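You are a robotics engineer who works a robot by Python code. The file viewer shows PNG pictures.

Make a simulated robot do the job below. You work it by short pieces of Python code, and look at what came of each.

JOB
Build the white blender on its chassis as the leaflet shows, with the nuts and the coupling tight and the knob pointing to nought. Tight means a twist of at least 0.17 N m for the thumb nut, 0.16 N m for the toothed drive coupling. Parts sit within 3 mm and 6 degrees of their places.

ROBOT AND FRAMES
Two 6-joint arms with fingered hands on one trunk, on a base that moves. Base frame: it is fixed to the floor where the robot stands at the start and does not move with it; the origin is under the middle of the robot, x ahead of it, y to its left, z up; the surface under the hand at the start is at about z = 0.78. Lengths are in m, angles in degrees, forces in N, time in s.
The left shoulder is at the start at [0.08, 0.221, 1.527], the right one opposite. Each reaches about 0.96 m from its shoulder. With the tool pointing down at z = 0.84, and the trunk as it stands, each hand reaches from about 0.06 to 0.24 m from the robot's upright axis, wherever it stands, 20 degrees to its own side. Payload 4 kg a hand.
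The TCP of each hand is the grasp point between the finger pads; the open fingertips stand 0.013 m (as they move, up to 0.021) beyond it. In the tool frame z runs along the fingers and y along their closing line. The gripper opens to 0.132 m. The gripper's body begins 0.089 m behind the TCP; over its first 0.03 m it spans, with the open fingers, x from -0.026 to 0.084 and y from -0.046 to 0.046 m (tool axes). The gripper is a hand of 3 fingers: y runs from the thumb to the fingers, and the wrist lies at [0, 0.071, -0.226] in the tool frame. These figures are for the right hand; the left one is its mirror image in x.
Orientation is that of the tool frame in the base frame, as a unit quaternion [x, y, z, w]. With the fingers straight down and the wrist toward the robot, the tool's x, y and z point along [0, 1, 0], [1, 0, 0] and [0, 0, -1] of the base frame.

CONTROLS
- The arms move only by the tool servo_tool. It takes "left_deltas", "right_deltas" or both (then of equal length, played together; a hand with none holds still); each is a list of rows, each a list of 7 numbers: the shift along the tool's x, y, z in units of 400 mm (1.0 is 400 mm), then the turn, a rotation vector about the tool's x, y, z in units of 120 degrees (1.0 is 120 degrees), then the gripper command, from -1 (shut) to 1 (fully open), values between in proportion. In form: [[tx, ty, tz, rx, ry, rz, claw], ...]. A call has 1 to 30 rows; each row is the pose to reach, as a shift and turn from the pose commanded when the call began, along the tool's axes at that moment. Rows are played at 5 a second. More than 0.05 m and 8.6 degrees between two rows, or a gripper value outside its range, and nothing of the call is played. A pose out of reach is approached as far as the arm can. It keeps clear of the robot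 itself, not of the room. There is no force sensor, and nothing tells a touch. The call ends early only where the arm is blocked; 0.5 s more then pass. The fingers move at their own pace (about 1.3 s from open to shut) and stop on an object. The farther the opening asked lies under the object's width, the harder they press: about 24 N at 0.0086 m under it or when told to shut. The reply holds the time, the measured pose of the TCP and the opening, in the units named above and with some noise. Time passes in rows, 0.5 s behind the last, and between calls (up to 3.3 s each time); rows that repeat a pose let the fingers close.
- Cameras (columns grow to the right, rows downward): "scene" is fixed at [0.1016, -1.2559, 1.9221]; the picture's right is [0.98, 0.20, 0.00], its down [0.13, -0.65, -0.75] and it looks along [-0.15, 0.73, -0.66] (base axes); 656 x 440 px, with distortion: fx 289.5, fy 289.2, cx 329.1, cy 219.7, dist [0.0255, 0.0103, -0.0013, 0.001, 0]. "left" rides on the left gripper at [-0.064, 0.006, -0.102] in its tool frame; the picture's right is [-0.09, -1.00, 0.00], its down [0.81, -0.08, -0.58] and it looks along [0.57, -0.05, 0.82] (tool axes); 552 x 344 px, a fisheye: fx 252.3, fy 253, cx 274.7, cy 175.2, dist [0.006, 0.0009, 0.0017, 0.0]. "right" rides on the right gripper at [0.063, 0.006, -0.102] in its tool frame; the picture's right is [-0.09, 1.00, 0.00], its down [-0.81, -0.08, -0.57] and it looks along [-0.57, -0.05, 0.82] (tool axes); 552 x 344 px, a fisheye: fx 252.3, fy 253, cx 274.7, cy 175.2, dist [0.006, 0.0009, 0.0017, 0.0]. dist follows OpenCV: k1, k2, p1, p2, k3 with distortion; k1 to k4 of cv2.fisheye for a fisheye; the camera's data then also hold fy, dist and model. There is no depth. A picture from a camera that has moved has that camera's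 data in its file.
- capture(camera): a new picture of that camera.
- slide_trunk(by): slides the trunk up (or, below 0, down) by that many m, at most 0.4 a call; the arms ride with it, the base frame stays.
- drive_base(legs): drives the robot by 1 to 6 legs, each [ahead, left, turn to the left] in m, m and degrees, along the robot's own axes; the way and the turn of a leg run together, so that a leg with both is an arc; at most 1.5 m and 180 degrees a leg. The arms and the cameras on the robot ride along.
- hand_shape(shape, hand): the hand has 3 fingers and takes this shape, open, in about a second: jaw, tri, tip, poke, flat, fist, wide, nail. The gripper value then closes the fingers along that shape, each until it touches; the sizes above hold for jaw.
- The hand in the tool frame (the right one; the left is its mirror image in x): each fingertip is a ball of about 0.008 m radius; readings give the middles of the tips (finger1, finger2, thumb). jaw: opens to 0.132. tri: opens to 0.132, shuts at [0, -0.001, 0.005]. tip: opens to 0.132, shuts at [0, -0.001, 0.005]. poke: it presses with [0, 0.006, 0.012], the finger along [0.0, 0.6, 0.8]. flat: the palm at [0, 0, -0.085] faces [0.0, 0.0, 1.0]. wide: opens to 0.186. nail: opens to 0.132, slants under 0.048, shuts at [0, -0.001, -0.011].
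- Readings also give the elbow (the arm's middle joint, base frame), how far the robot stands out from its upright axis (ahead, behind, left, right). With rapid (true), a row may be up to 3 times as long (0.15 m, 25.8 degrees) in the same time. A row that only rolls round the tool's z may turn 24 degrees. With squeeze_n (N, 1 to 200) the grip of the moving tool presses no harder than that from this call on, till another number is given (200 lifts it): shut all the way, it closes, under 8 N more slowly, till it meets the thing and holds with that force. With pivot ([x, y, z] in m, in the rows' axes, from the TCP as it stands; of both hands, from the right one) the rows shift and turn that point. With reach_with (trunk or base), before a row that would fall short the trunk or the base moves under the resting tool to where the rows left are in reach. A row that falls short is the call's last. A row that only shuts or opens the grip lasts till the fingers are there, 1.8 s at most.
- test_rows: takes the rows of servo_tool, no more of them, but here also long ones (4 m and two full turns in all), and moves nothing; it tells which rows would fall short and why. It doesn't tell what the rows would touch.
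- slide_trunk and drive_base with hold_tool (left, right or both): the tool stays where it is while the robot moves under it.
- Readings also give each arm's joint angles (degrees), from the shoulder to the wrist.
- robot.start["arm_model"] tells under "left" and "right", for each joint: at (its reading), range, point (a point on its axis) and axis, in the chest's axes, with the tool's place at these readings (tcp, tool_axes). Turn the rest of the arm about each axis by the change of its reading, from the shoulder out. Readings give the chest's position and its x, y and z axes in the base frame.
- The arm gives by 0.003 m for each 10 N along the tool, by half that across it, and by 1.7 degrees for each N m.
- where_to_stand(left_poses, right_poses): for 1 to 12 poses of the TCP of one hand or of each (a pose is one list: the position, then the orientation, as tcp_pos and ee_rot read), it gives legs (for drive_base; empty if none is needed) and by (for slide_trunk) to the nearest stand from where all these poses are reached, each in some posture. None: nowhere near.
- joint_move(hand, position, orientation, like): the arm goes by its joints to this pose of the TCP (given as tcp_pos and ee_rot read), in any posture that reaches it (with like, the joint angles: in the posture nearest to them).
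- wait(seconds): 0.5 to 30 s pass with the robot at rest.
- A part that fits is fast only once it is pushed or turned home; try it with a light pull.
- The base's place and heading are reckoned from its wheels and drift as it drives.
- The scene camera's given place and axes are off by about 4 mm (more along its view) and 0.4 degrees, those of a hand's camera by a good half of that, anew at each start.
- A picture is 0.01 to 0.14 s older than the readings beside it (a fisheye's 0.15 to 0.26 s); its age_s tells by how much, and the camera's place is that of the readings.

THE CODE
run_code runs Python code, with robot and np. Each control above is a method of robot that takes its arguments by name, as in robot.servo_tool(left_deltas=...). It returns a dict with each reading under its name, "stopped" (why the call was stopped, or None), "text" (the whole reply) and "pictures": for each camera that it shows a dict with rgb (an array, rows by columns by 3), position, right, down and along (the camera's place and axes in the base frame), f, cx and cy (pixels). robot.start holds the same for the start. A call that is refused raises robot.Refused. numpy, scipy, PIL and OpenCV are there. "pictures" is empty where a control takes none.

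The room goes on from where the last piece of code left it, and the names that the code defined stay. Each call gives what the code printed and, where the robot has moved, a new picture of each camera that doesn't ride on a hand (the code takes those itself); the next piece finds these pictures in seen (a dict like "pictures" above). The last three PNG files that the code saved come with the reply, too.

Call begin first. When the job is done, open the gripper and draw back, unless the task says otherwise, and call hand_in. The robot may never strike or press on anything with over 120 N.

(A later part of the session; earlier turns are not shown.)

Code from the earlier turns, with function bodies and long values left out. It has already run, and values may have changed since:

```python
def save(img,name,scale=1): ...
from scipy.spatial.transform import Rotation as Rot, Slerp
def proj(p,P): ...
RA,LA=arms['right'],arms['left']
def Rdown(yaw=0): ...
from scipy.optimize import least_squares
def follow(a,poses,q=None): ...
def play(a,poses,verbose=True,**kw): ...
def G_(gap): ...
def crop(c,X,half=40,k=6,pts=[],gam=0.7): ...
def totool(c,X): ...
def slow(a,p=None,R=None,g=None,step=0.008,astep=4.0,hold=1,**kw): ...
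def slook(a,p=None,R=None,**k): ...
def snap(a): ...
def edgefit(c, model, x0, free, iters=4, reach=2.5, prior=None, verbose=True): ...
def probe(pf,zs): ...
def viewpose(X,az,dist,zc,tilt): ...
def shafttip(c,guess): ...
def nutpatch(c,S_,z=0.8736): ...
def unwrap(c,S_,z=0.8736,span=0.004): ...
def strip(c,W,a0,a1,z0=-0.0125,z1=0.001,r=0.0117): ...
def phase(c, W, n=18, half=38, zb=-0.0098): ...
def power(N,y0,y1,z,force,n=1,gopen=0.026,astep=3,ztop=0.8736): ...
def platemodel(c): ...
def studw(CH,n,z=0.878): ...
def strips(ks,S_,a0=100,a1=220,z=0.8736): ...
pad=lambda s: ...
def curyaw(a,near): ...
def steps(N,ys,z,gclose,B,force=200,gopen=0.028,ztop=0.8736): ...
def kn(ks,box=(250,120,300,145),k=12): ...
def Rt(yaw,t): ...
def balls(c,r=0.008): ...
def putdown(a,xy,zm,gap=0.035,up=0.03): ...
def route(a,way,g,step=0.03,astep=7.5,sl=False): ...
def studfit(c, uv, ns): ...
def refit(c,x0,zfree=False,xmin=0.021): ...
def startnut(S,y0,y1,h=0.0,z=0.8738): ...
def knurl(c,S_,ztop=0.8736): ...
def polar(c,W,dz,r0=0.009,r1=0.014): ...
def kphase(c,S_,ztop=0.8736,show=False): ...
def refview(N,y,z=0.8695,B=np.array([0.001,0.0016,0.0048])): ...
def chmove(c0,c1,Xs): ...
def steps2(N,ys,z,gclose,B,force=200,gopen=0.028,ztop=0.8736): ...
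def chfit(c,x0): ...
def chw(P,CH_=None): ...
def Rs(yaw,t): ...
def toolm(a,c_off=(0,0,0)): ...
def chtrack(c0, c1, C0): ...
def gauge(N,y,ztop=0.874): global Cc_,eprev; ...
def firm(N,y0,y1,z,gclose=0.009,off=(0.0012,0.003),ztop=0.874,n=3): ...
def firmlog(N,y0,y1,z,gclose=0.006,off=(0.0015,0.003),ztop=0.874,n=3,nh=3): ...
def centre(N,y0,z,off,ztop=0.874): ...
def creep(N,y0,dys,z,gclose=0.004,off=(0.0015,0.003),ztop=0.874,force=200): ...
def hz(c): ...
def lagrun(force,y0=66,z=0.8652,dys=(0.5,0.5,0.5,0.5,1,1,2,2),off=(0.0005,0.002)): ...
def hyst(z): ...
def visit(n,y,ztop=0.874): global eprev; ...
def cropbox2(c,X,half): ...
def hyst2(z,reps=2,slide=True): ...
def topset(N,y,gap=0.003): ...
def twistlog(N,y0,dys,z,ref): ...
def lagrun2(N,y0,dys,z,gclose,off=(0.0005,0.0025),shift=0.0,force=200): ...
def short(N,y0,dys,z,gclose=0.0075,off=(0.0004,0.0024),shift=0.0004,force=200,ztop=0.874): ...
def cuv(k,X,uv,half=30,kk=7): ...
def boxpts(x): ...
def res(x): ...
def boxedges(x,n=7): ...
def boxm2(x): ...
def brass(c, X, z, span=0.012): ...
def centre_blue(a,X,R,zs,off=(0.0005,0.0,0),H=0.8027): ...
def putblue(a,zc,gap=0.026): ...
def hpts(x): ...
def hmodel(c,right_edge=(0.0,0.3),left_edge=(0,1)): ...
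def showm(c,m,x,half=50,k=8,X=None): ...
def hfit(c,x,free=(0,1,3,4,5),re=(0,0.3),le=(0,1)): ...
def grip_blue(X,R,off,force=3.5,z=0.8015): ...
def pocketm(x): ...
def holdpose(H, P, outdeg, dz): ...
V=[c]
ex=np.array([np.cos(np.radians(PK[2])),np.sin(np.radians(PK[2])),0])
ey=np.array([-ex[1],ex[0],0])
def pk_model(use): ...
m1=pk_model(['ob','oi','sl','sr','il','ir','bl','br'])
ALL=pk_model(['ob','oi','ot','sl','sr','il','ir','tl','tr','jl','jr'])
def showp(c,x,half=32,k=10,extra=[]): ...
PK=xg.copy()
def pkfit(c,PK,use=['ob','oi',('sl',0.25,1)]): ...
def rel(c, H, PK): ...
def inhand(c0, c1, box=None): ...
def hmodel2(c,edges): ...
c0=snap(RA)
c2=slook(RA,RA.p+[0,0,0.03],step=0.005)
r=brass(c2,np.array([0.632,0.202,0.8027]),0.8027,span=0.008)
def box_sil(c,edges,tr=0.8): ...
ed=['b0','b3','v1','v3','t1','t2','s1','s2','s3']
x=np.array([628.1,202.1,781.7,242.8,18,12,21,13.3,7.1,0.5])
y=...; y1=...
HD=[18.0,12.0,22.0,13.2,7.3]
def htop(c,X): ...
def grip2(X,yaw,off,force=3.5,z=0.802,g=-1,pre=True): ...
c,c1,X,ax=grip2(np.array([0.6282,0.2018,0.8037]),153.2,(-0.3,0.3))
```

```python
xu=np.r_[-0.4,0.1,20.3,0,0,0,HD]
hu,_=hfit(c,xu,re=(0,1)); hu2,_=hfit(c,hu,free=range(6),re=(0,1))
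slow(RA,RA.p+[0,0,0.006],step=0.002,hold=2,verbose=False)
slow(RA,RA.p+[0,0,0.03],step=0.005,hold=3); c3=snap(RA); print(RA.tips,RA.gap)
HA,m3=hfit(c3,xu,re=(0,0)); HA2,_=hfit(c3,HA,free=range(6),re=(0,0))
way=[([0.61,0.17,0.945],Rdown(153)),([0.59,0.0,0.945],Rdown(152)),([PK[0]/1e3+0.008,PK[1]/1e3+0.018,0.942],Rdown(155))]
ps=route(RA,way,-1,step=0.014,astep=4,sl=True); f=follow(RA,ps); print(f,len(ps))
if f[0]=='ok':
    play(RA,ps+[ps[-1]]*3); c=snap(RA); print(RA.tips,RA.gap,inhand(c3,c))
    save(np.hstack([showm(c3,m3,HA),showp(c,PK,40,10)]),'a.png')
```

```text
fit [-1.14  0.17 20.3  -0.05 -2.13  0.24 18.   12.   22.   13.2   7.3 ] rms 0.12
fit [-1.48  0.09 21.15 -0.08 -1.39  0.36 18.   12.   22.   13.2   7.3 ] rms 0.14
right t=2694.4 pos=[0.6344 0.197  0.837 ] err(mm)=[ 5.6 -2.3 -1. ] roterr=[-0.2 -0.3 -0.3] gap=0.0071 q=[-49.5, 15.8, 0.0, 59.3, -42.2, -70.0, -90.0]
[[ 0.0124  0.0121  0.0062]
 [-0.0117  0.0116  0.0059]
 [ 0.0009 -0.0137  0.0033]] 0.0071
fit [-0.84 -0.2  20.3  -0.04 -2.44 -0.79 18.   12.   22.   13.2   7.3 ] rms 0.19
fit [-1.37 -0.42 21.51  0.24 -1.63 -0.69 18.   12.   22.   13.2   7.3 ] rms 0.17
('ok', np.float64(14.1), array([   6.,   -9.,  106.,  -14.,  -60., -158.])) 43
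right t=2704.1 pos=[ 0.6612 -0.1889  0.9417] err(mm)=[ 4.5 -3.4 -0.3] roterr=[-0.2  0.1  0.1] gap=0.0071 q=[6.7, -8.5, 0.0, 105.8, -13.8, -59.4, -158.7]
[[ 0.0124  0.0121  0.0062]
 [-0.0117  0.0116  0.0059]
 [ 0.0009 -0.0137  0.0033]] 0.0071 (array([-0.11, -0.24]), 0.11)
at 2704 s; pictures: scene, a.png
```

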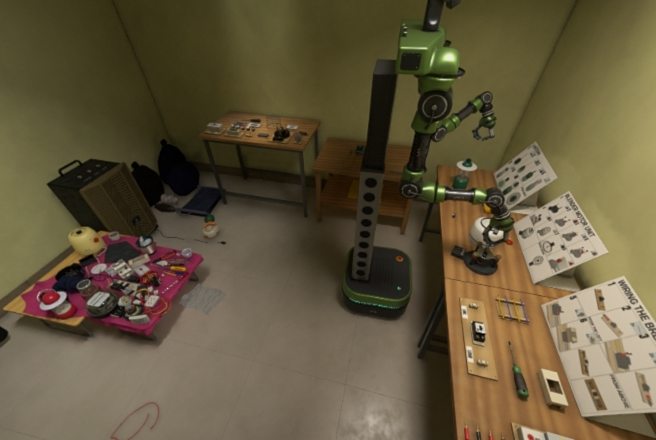

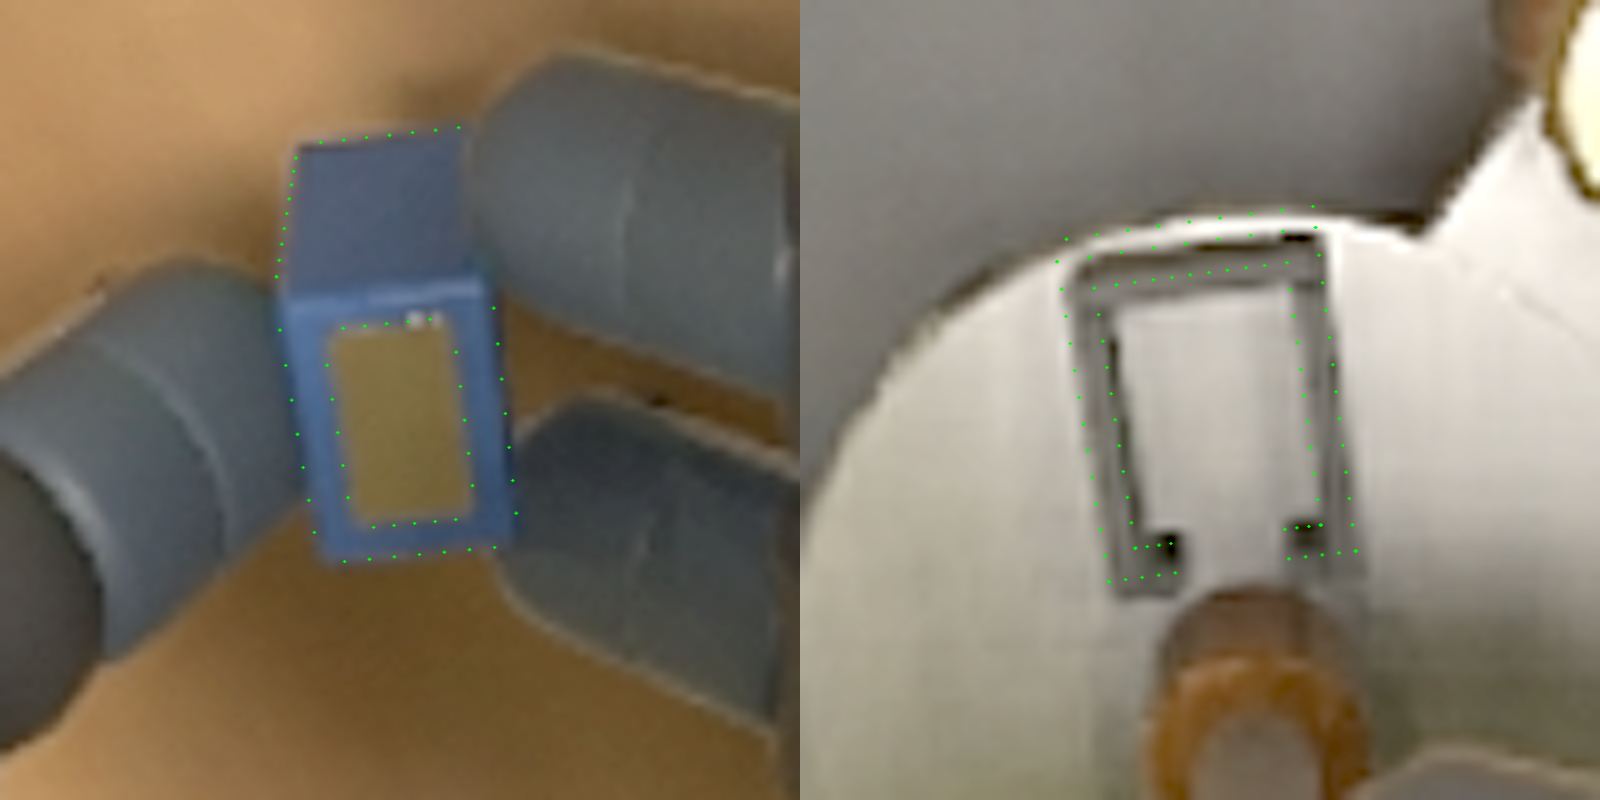

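```python
PK[3]=867.8; PK[4:8]=[19.1,13.15,2.2,8.9]
x=edgefit(c,m1,PK,[0,1],reach=4); x=edgefit(c,m1,x,[0,1,2],reach=2); x2=edgefit(c,m1,x,[0,1,2,4,5,6,7],reach=1.5)
print(edgefit(V[1],m1,x,[0,1,2],reach=2)[:3])
print(edgefit(V[0],pk_model(['ob','oi','sl',('sr',0.3,1),'ir']),x,[0,1],reach=2)[:2])
PK[:3]=x[:3]
HA_=np.r_[-0.7,-0.15,20.3,0,0,-0.6,HD]
p,R=holdpose(HA_,PK[[0,1,3]]/1e3,PK[2],0.05); slow(RA,p,R,step=0.005,hold=1,verbose=False)
p,R=holdpose(HA_,PK[[0,1,3]]/1e3,PK[2],0.013); slow(RA,p,R,step=0.004,hold=3); c=snap(RA)
x=pkfit(c,PK,[('ob',0,1),('oi',0,0.7),('sl',0.35,1)]); print(rel(c,HA_,x))
save(np.hstack([crop(c,PK[[0,1,3]]/1e3,45,9,gam=0.55),showp(c,x,45,9)]),'a.png'); print(RA.tips)
```

```text
fit [ 648.   -204.74  246.52  867.8    19.1    13.15    2.2     8.9 ] rms 0.83
fit [ 647.97 -204.85  246.59  867.8    19.1    13.15    2.2     8.9 ] rms 0.36
fit [ 647.49 -205.23  245.77  867.8    17.71   12.34    2.74   -5.33] rms 0.26
fit [ 647.39 -204.18  246.22  867.8    19.1    13.15    2.2     8.9 ] rms 0.41
[ 647.3867 -204.1815  246.2238]
fit [ 648.12 -204.18  246.59  867.8    19.1    13.15    2.2     8.9 ] rms 0.6
[ 648.116  -204.1807]
right t=2708.9 pos=[ 0.6534 -0.2085  0.9004] err(mm)=[ 5.9 -3.1 -0.7] roterr=[-0.2  0.1  0. ] gap=0.0071 q=[10.7, -9.1, 0.0, 99.6, -11.1, -51.7, -162.7]
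fit [ 648.24 -203.94  246.59  867.8    19.1    13.15    2.2     8.9 ] rms 0.38
[ 0.95  0.11 13.  ]
[[ 0.0124  0.0121  0.0062]
 [-0.0117  0.0116  0.0059]
 [ 0.0009 -0.0137  0.0033]]
at 2709 s; pictures: scene, a.png
```

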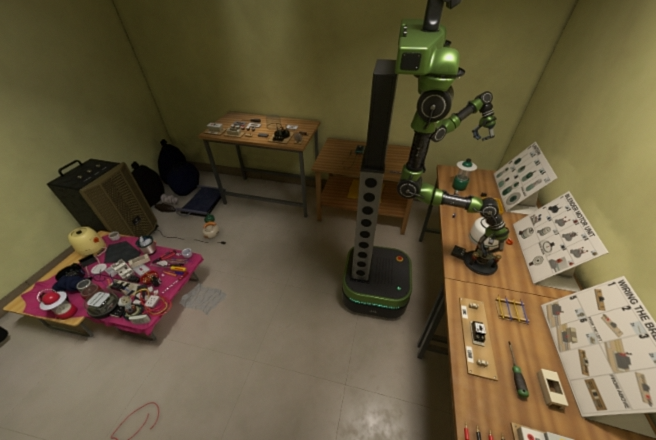

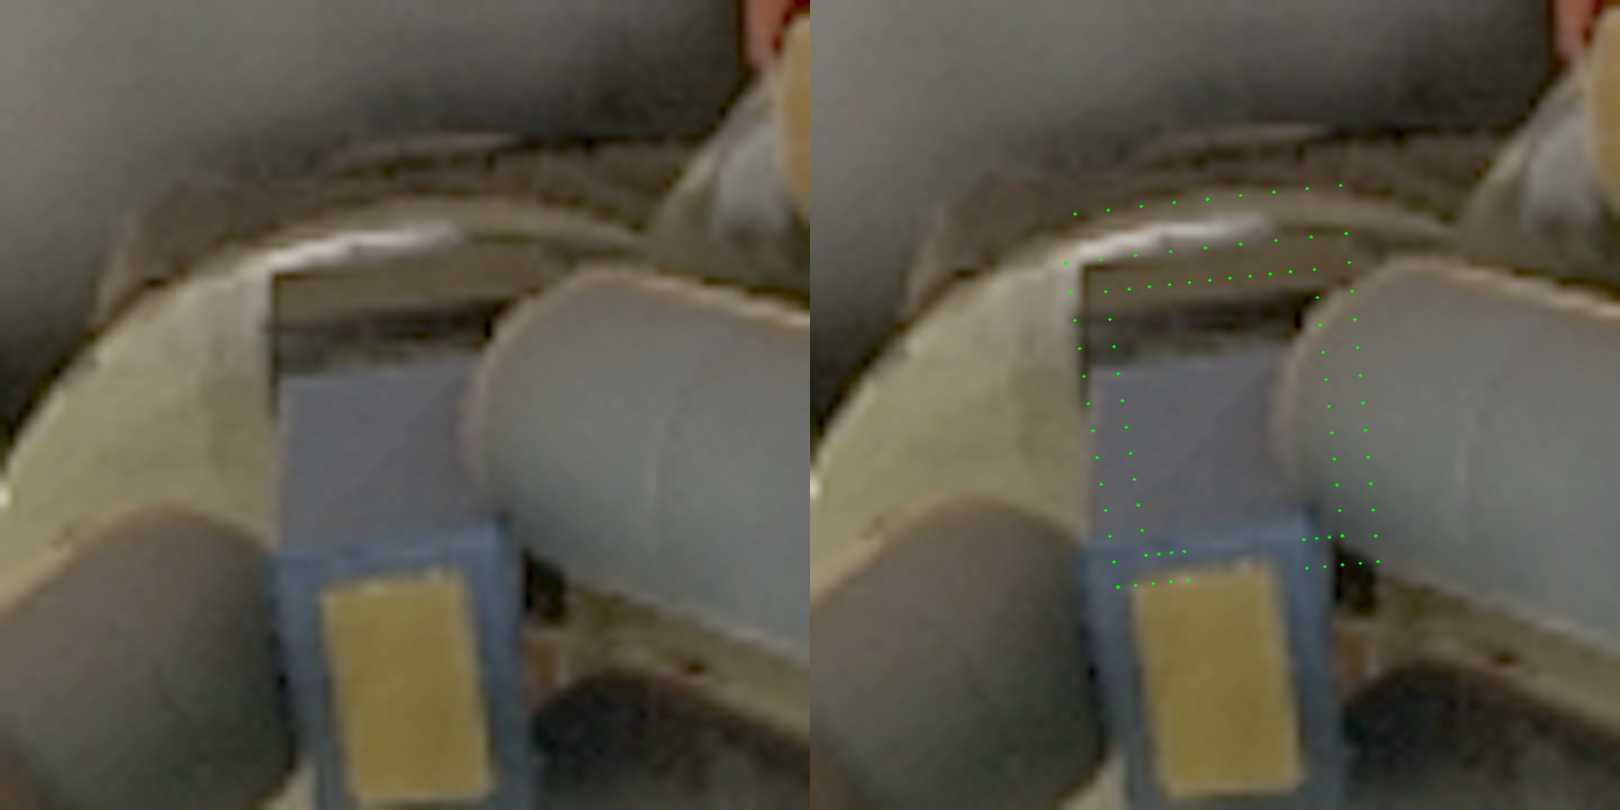

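```python
x0=PK.copy(); x0[:2]=x[:2]-ex[:2]*3.3-ey[:2]*0.6
x=edgefit(c,pk_model([('ob',0,1),('ot',0,0.8),('oi',0,0.7),('sl',0.55,1)]),x0,[0,1],reach=1.3); print(rel(c,HA_,x))
x1=edgefit(V[1],m1,x,[0,1,2],reach=2)
save(np.hstack([showp(c,x,40,10),showp(V[1],x1,40,10)]),'a.png')
```

```text
fit [ 649.71 -200.81  246.59  867.8    19.1    13.15    2.2     8.9 ] rms 0.21
[ 4.4  0.  13. ]
fit [ 648.79 -200.91  246.49  867.8    19.1    13.15    2.2     8.9 ] rms 0.12
at 2709 s; pictures: a.png
```

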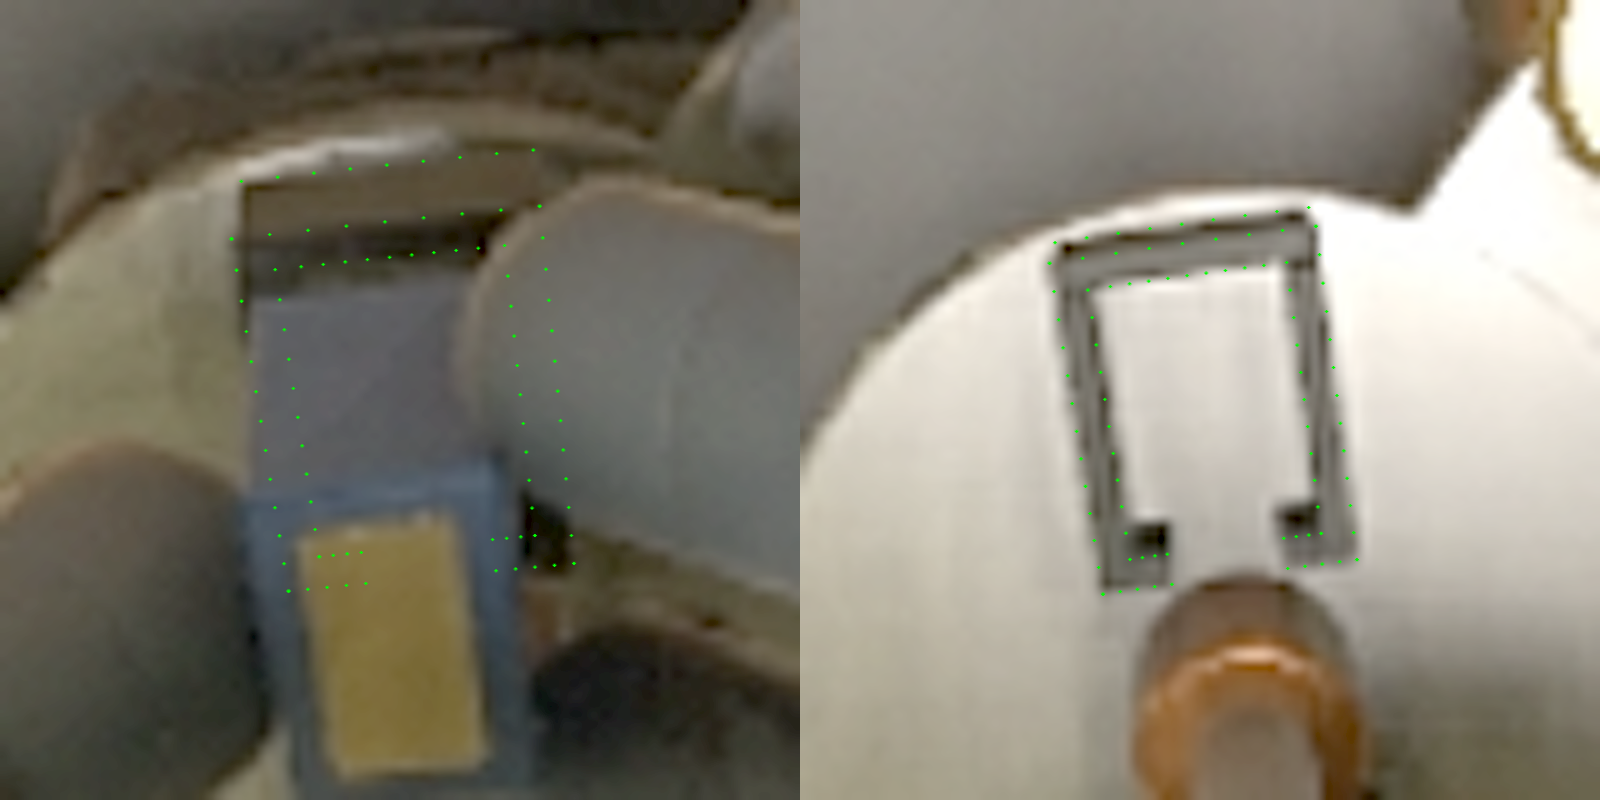

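```python
PK[:2]=x[:2]-ey[:2]*0.4
p,R=holdpose(HA_,PK[[0,1,3]]/1e3,PK[2],0.013); slow(RA,p,R,step=0.002,hold=3); c=snap(RA)
def pk_model2(use):
    b=pk_model([u for u in use if u!='vl'])
    def m(x):
        o=b(x)
        if 'vl' in use:
            R_=Rot.from_euler('z',x[2],degrees=True); t=np.linspace(0,1,7); P=np.c_[np.full(7,x[4]/2+x[6]),np.full(7,x[5]/2+x[6]),-t*x[7]]
            o.append(((R_.apply(P)+[x[0],x[1],x[3]])/1e3,(t>0)&(t<1)))
        return o
    return m
mm=pk_model2([('ob',0,1),('ot',0,0.8),('oi',0,0.7),('sl',0.7,1),'vl'])
x=edgefit(c,mm,PK,[0,1],reach=1.5); print(rel(c,HA_,x))
def both(c,x,H,half=36,k=11):
    return showp(c,x,half,k,[(np.vstack([P for P,k_ in hmodel(c,(0,1))(H)]),(255,0,0))])
save(np.hstack([crop(c,x[[0,1,3]]/1e3,36,11,gam=0.55),both(c,x,HA_)]),'a.png')
```

```text
right t=2710.6 pos=[ 0.6535 -0.2038  0.9025] err(mm)=[ 4.6 -2.6  1.4] roterr=[-0.2  0.1  0. ] gap=0.0071 q=[9.8, -9.1, 0.0, 99.6, -11.8, -52.0, -161.6]
fit [ 649.61 -201.8   246.59  867.8    19.1    13.15    2.2     8.9 ] rms 0.19
[-0.95 -0.7  13.  ]
at 2711 s; pictures: scene, a.png
```

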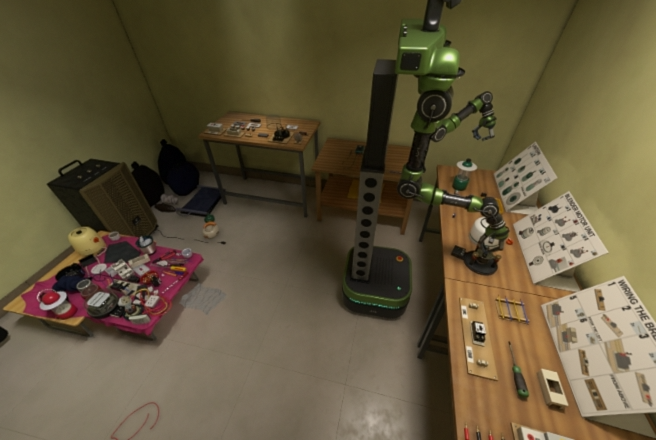

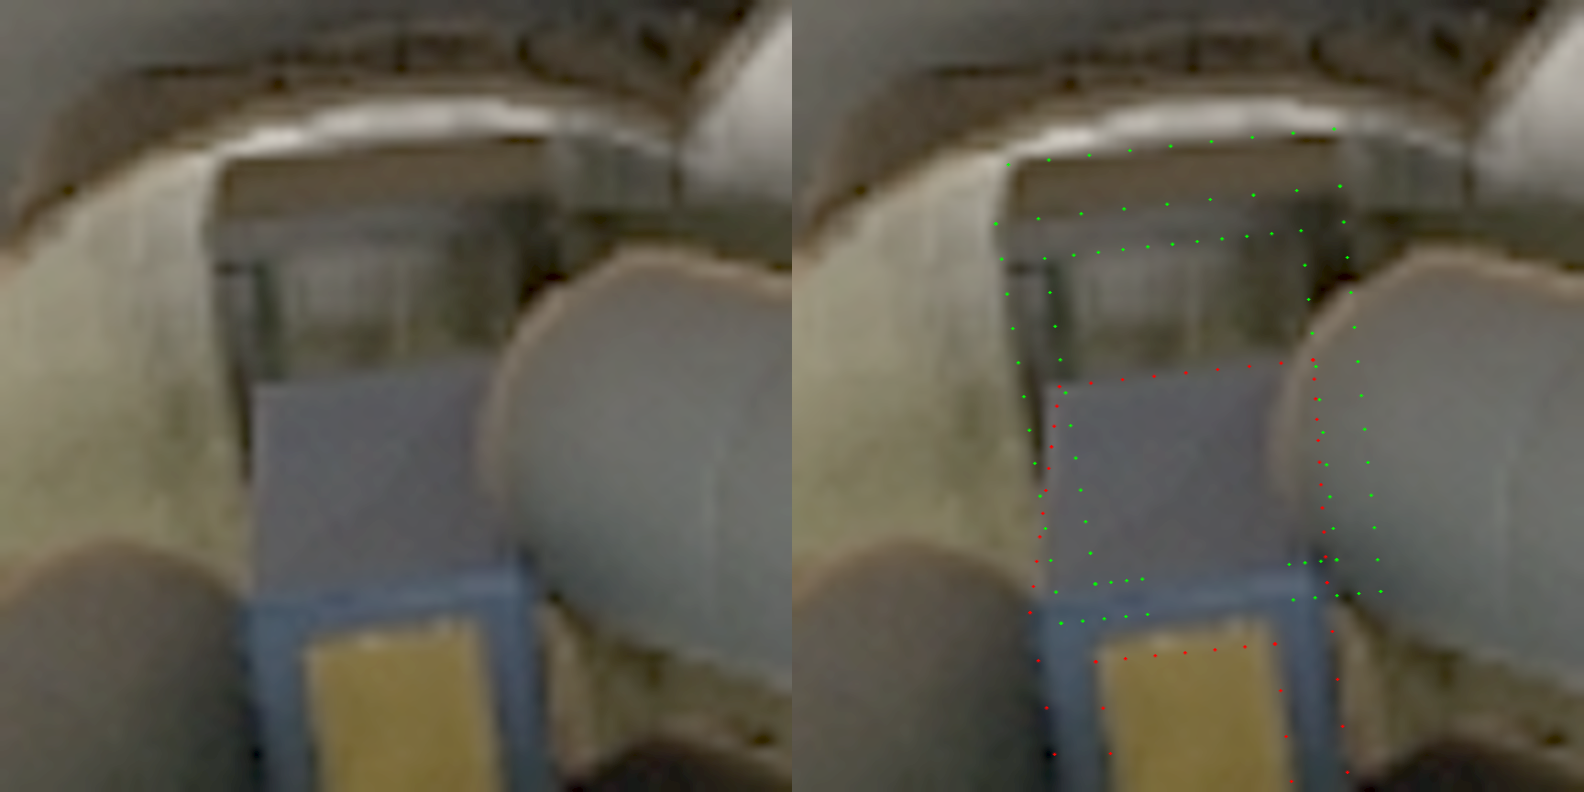

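```python
def hfit2(c,H,le=(0,0.6)):
    b=hmodel(c,(0,0),le)
    def m(x):
        o=b(x); P,k=o[3]; k=k.copy(); k[6:]=False; o[3]=(P,k); return o
    x=edgefit(c,m,H,[0,1,3,4],reach=2,verbose=False); return edgefit(c,m,x,[0,1,3,4,5],reach=1.5)
h=hfit2(c,HA); print(rel(c,h,x))
HA_[:2]=h[:2]; HA_[3]=h[3]*0.7
PK[:2]=x[:2]
p,R=holdpose(HA_,PK[[0,1,3]]/1e3,PK[2],0.0035); slow(RA,p,R,step=0.002,hold=3); c=snap(RA)
mm=pk_model2([('ob',0,0.9),('ot',0,0.7),('oi',0,0.6),('sl',0.75,1),'vl'])
x=edgefit(c,mm,PK,[0,1],reach=1.8); h=hfit2(c,h); print(rel(c,h,x))
save(np.hstack([crop(c,x[[0,1,3]]/1e3,36,11,gam=0.5),both(c,x,h)]),'a.png')
```

```text
fit [-0.7  -0.77 20.3   1.83 -2.24  0.5  18.   12.   22.   13.2   7.3 ] rms 0.24
[-0.94 -0.08 13.  ]
right t=2712.7 pos=[ 0.655  -0.2044  0.8911] err(mm)=[ 6.  -2.1 -0.5] roterr=[-0.3 -0.4  0.2] gap=0.0071 q=[10.1, -8.4, 0.0, 97.5, -11.5, -51.2, -161.8]
fit [ 649.01 -202.02  246.59  867.8    19.1    13.15    2.2     8.9 ] rms 0.26
fit [-0.6  -0.87 20.3   2.21 -1.98  0.08 18.   12.   22.   13.2   7.3 ] rms 0.22
[-0.33  0.56  3.5 ]
at 2713 s; pictures: scene, a.png
```

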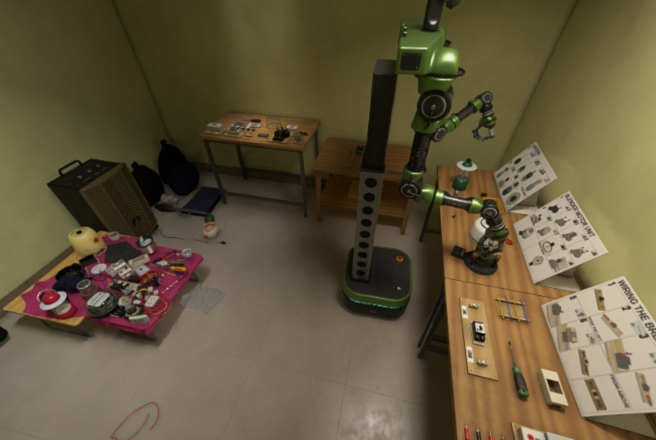

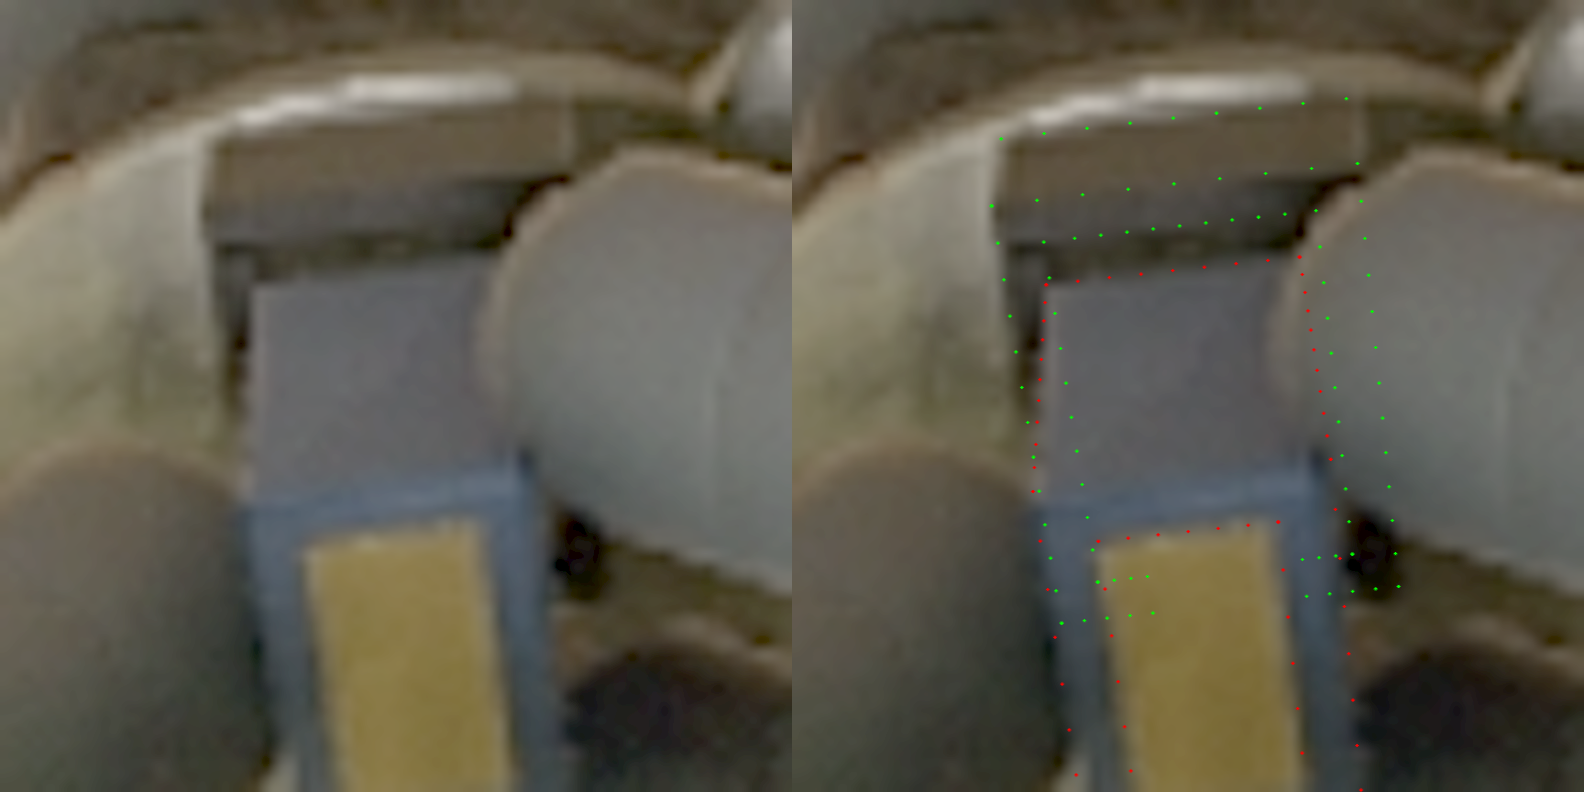

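```python
def trim(x,h,mm,goal=(-0.3,-0.1),tol=(0.22,0.18),n=6):
    for i in range(n):
        c=snap(RA); x=edgefit(c,mm,x,[0,1],reach=1.8,verbose=False); r=rel(c,h,x); e=r[:2]-goal; print(i,r)
        if (np.abs(e)<tol).all(): break
        d=-Rot.from_euler('z',x[2],degrees=True).apply(np.r_[e,0])/1e3*0.8
        play(RA,[(RA.p+d,RA.R,RA.g)]*3,verbose=False)
    return c,x
c,x=trim(x,h,mm)
save(np.hstack([crop(c,x[[0,1,3]]/1e3,36,11,gam=0.5),both(c,x,h)]),'a.png')
```

```text
0 [-0.36  0.57  3.5 ]
1 [-0.34  0.35  3.5 ]
2 [ 0.03 -0.47  3.5 ]
3 [ 0.32 -0.28  3.5 ]
4 [ 0.21 -0.04  3.5 ]
5 [-1.   -0.06  3.5 ]
at 2717 s; pictures: scene, a.png
```

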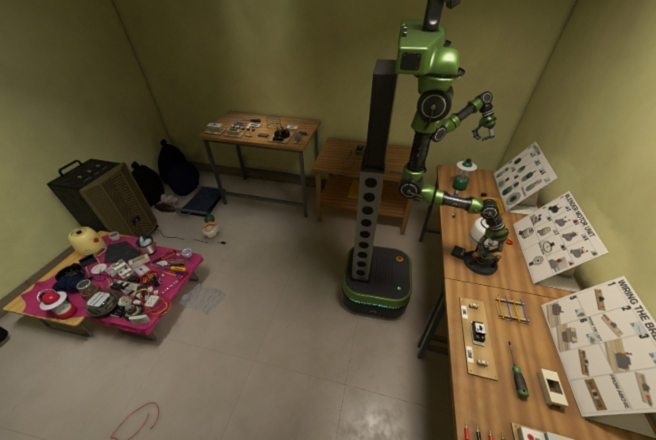

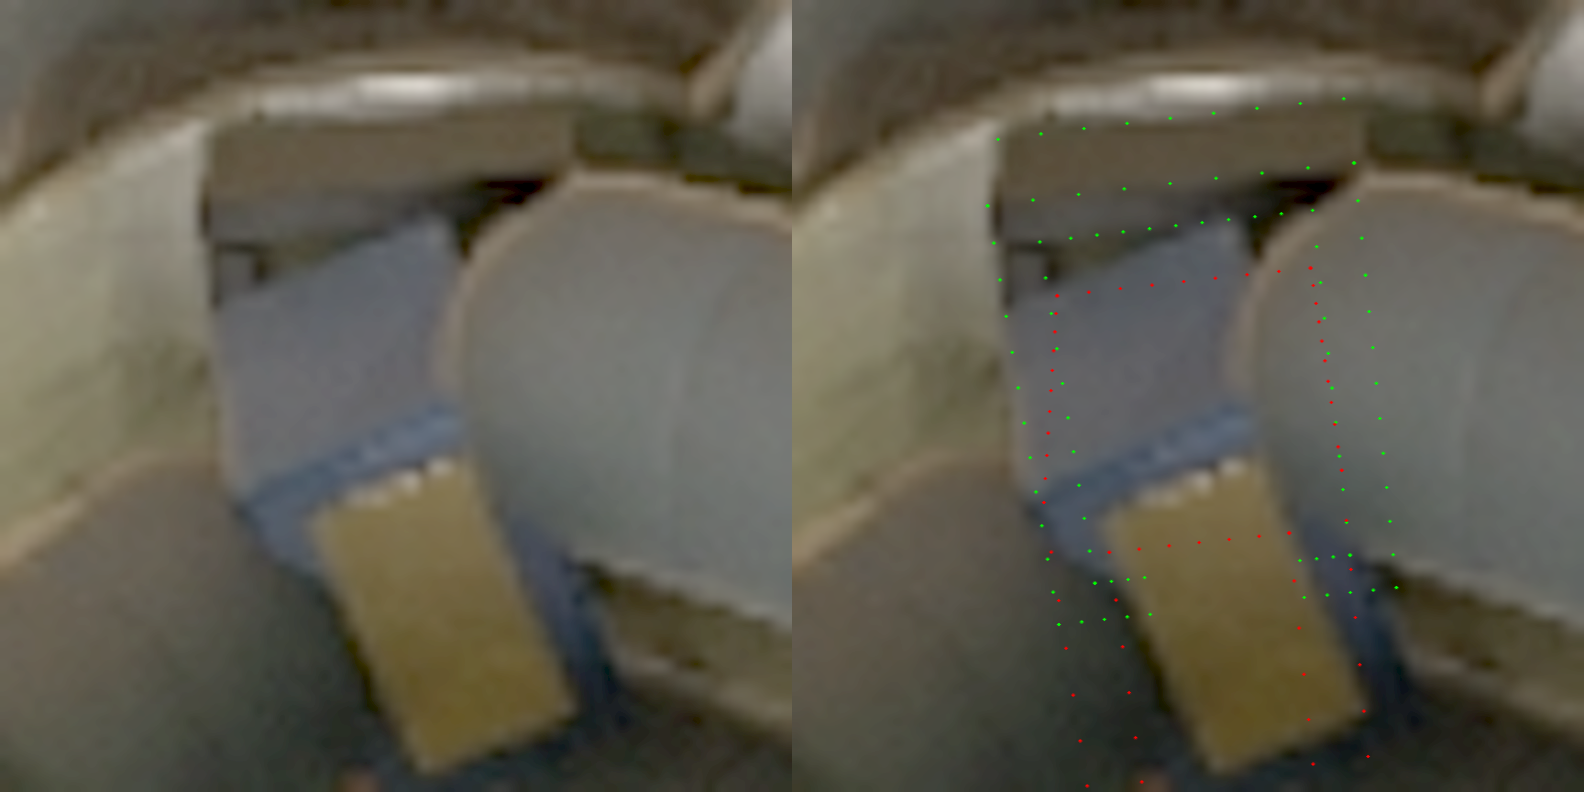

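```python
c=snap(RA); print(RA.tips,RA.gap,RA.p,RA.mp)
x1=h.copy(); x1[[0,1,2,3,4,5]]=[0,-1,23.5,0,0,-15]
m=hmodel2(c,())
def hm3(c):
    b=hmodel(c,(0,0),(0,1))
    def m(x):
        o=b(x); return [o[3],o[4]]+o[6:]
    return m
hh=edgefit(c,hm3(c),x1,[0,1,5],reach=4); hh=edgefit(c,hm3(c),hh,[0,1,3,4,5],reach=2); hh=edgefit(c,hm3(c),hh,range(6),reach=1.5); print(rel(c,hh,x))
save(np.hstack([crop(c,c['cp']+[0,0,-0.01],50,8,gam=0.5),crop(c,c['cp']+[0,0,-0.01],50,8,[(np.vstack([P for P,k_ in hmodel(c,(0,1))(hh)]),(255,0,0)),(np.vstack([P for P,k_ in ALL(x)]),(0,255,0))],gam=0.5)]),'a.png')
```

```text
[[ 0.0116  0.0084  0.0053]
 [-0.0121  0.0085  0.0052]
 [-0.0001 -0.0113  0.0037]] 0.0049 [ 0.6488 -0.2016  0.8916] [ 0.6546 -0.2047  0.8899]
fit [  1.05   0.67  23.5    0.     0.   -20.03  18.    12.    22.    13.2    7.3 ] rms 0.61
fit [ -0.31  -1.77  23.5    7.13  -1.69 -15.83  18.    12.    22.    13.2    7.3 ] rms 0.19
fit [  0.34  -1.56  22.     7.04  -2.33 -15.55  18.    12.    22.    13.2    7.3 ] rms 0.13
[0.51 0.54 1.78]
at 2717 s; pictures: a.png
```

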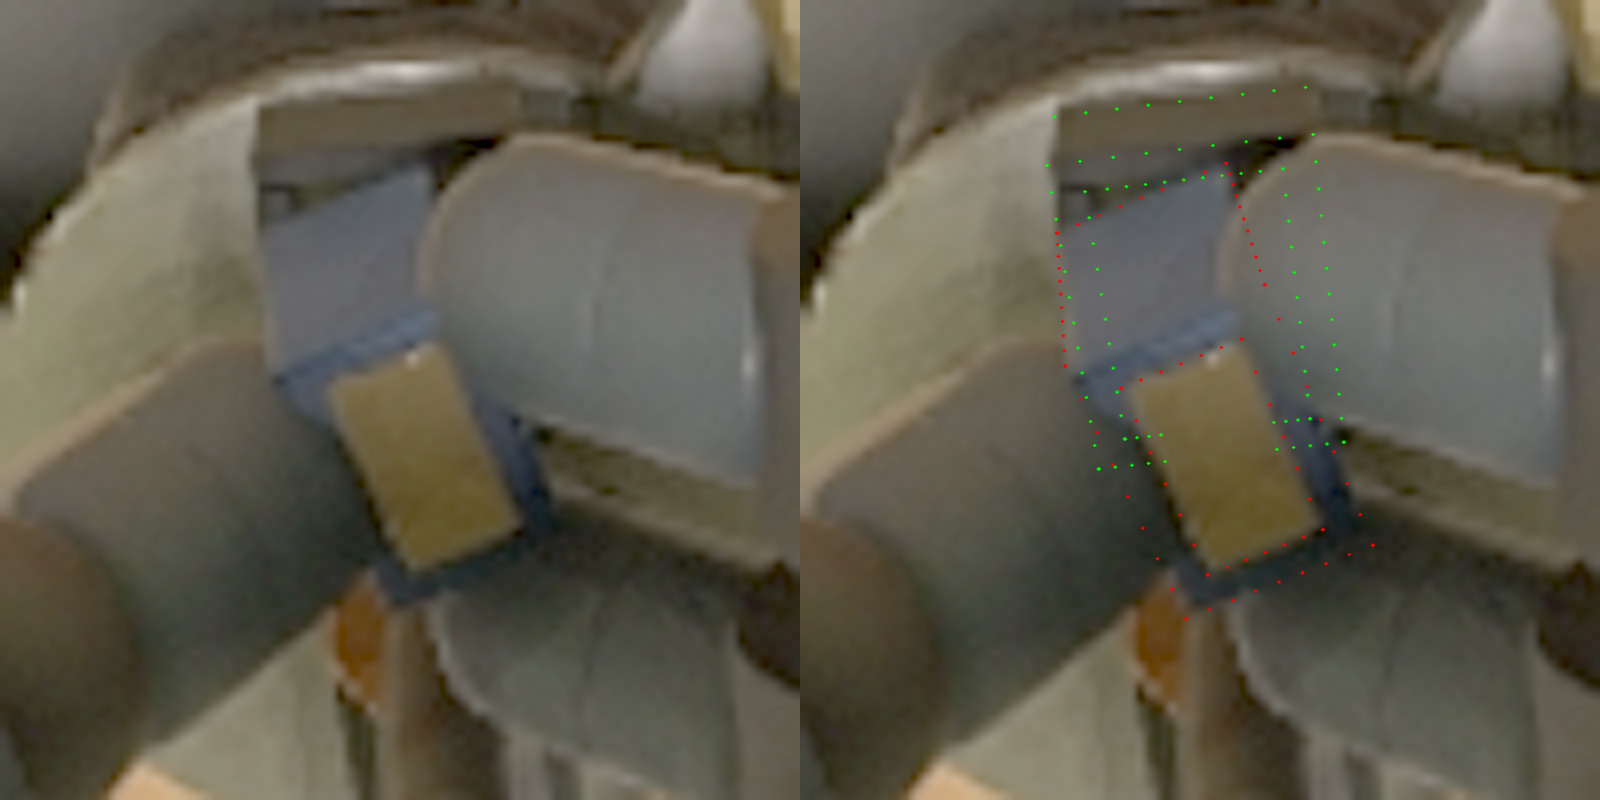

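```python
play(RA,[(RA.p,RA.R,G_(0.011))]*3+[(RA.p,RA.R,G_(0.021))]*4,verbose=False); c=snap(RA); print(RA.tips,RA.gap)
save(crop(c,c['cp']+[0,0,-0.012],50,10,gam=0.5),'a.png')
```

```text
[[ 0.0121  0.0185  0.0049]
 [-0.0119  0.0183  0.0052]
 [ 0.     -0.0192  0.004 ]] 0.0202
at 2719 s; pictures: scene, a.png
```

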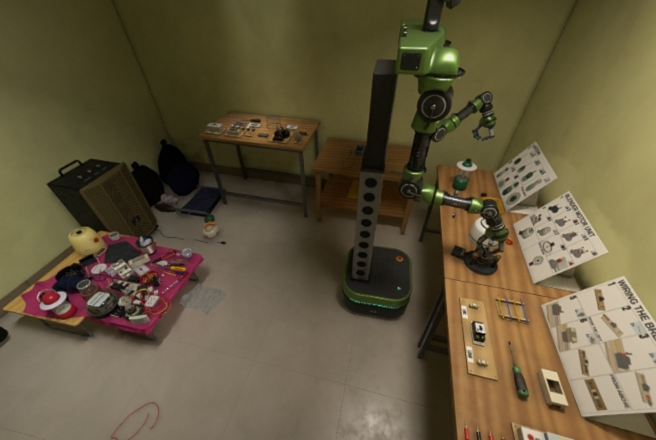

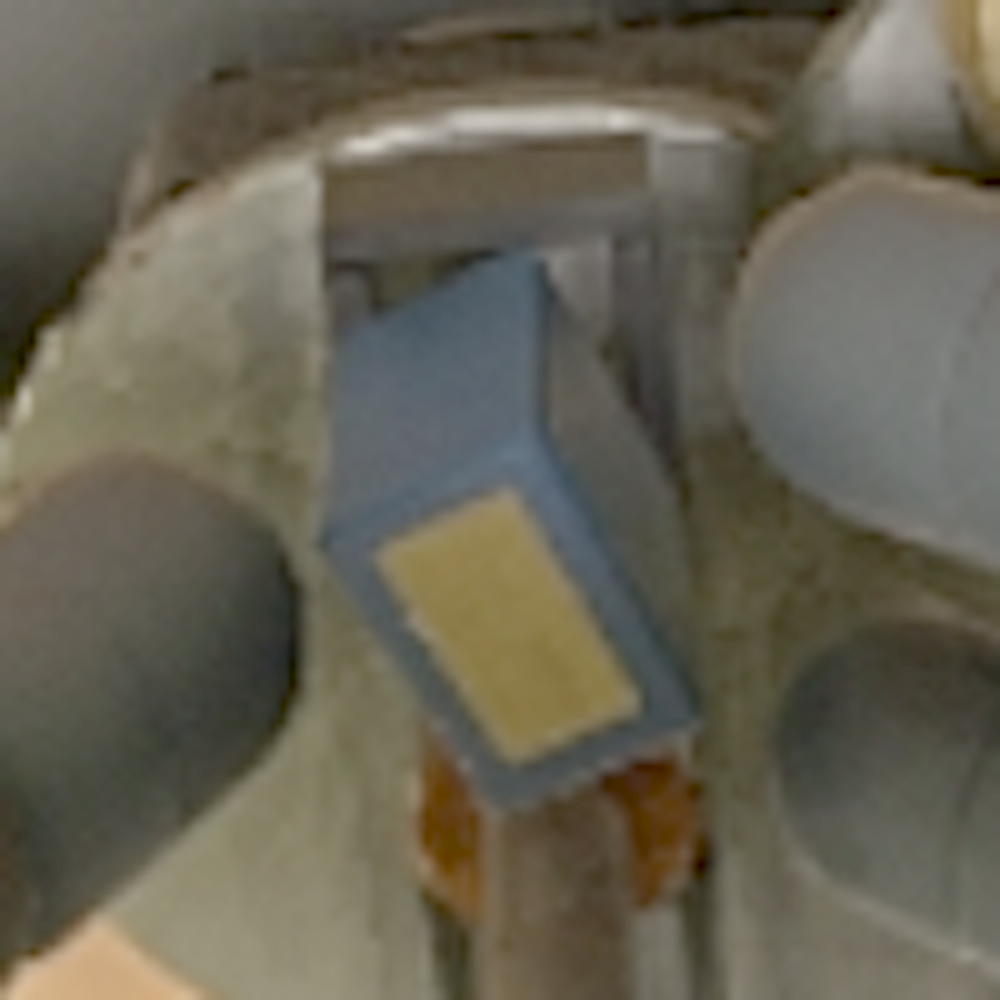

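```python
x=edgefit(c,pk_model2([('ob',0,1),('ot',0,1),('sl',0.8,1),('sr',0.6,1),'vl']),x,[0,1],reach=2)
def h6(c,edges):
    def m(y):
        # y: bottom centre (mm), axis deg, tilt about its long axis, tilt about its short axis
        L,W,H,bl,bw=HD; R_=Rot.from_euler('z',y[3],degrees=True)*Rot.from_euler('xy',y[4:6],degrees=True); Wd=lambda P:(R_.apply(P)+y[:3])/1e3; out=[]
        def seg(a,b,n=9):
            t=np.linspace(0,1,n); out.append((Wd(np.array(a)+(np.array(b)-np.array(a))*t[:,None]),(t>0.1)&(t<0.9)))
        C=np.array([[L/2,W/2],[L/2,-W/2],[-L/2,-W/2],[-L/2,W/2]])
        for e in edges:
            i=int(e[1]); j=(i+1)%4
            if e[0]=='b': seg([*C[i],0],[*C[j],0])
            if e[0]=='t': seg([*C[i],H],[*C[j],H])
            if e[0]=='v': seg([*C[i],0],[*C[i],H])
            if e[0]=='s': B=C/[L,W]*[bl,bw]; seg([*B[i],H+0.2],[*B[j],H+0.2],7)
        return out
    return m
def inpk(y,x): return np.round(np.r_[Rot.from_euler('z',-x[2],degrees=True).apply(y[:3]-x[[0,1,3]]),y[3]-x[2],y[4:6]],2)
ed=['b0','v0','v1','t1','t2','t3','s0','s1','s2','s3']
y=np.r_[x[0],x[1],x[3],x[2]+22,0,0]; y[:2]-=ex[:2]*1.0
m=h6(c,ed); y=edgefit(c,m,y,[0,1,3],reach=4); y=edgefit(c,m,y,[0,1,2,3],reach=2); print(inpk(y,x)); y2=edgefit(c,m,y,range(6),reach=1.5); print(inpk(y2,x))
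def showh(c,y,x,half=50,k=8,eds=['b0','b1','v0','v1','v2','t0','t1','t2','t3','s0','s1','s2','s3']): return crop(c,np.r_[x[:2],x[3]+10]/1e3,half,k,[(np.vstack([P for P,k_ in h6(c,eds)(y)]),(255,0,0)),(np.vstack([P for P,k_ in ALL(x)]),(0,255,0))],gam=0.5)
save(np.hstack([showh(c,y,x),showh(c,y2,x)]),'a.png')
```

```text
fit [ 648.91 -201.72  246.59  867.8    19.1    13.15    2.2     8.9 ] rms 0.28
fit [ 649.61 -200.61  867.8   266.97    0.      0.  ] rms 0.69
fit [ 649.65 -200.54  867.63  266.83    0.      0.  ] rms 0.41
[-1.38  0.21 -0.17 20.24  0.    0.  ]
fit [ 648.19 -200.89  869.52  268.09   -2.51    2.26] rms 0.27
[-0.48 -0.99  1.72 21.5  -2.51  2.26]
at 2719 s; pictures: a.png
```

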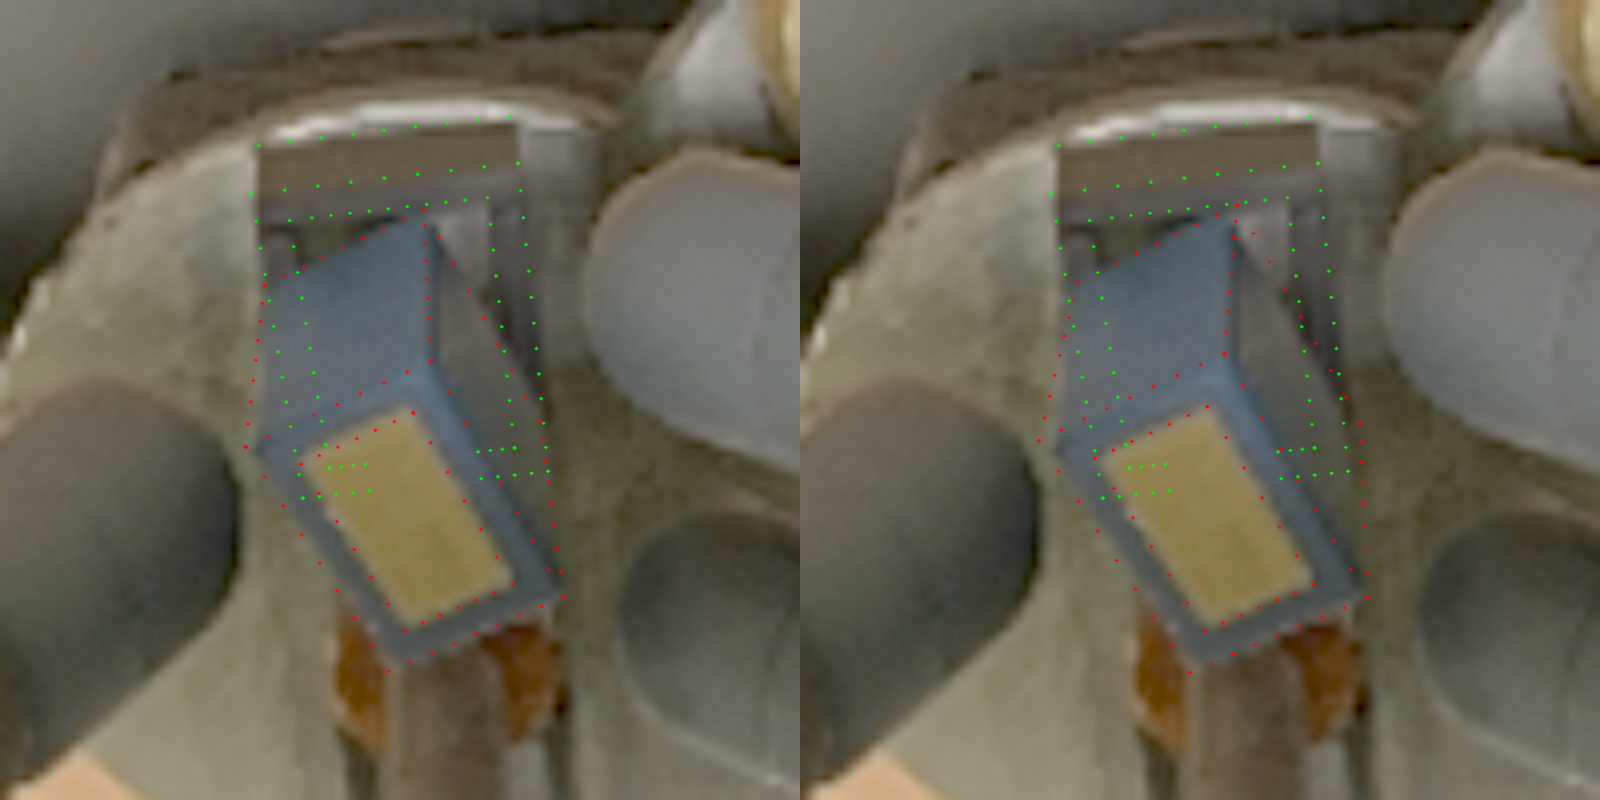

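```python
def crop_org(c,X,half):
    u,v=proj(c,X); return np.array([int(np.clip(u-half,0,552-2*half)),int(np.clip(v-half,0,344-2*half))])
o=crop_org(c,np.r_[x[:2],x[3]+10]/1e3,50)
uv=(np.array([(303,455),(405,408),(513,580),(412,628),(258,452),(395,665),(560,593),(270,282),(428,215)])+0.5)/8-0.5+o
L,W,H,bl,bw=HD
Pm=np.array([[bl/2,bw/2,H],[bl/2,-bw/2,H],[-bl/2,-bw/2,H],[-bl/2,bw/2,H],[L/2-.2,W/2-.2,H],[-L/2+.2,W/2-.2,H],[-L/2+.2,-W/2+.2,H],[L/2,W/2,0],[L/2,-W/2,0]])
f=lambda y:(proj(c,((Rot.from_euler('z',y[3],degrees=True)*Rot.from_euler('xy',y[4:6],degrees=True)).apply(Pm)+y[:3])/1e3)-uv).ravel()
s=least_squares(f,y); print(inpk(s.x,x),np.round(s.fun,1)); y3=s.x
m=h6(c,['b0','v0','t2','t3','s0','s1','s2','s3']); y4=edgefit(c,m,y3,range(6),reach=1.2); print(inpk(y4,x))
save(np.hstack([showh(c,y3,x),showh(c,y4,x)]),'a.png')
```

```text
[-2.18 -0.22 -1.52 21.26 -0.88  0.6 ] [-0.   0.8  0.9  0.3  0.1 -0.1 -0.5 -0.4 -0.7 -0.5 -0.1 -0.1  0.1 -0.1  0.2  0.7 -0.  -0.5]
fit [ 649.21 -201.06  869.75  267.56    0.78    2.23] rms 0.17
[-0.72  0.01  1.95 20.97  0.78  2.23]
at 2719 s; pictures: a.png
```

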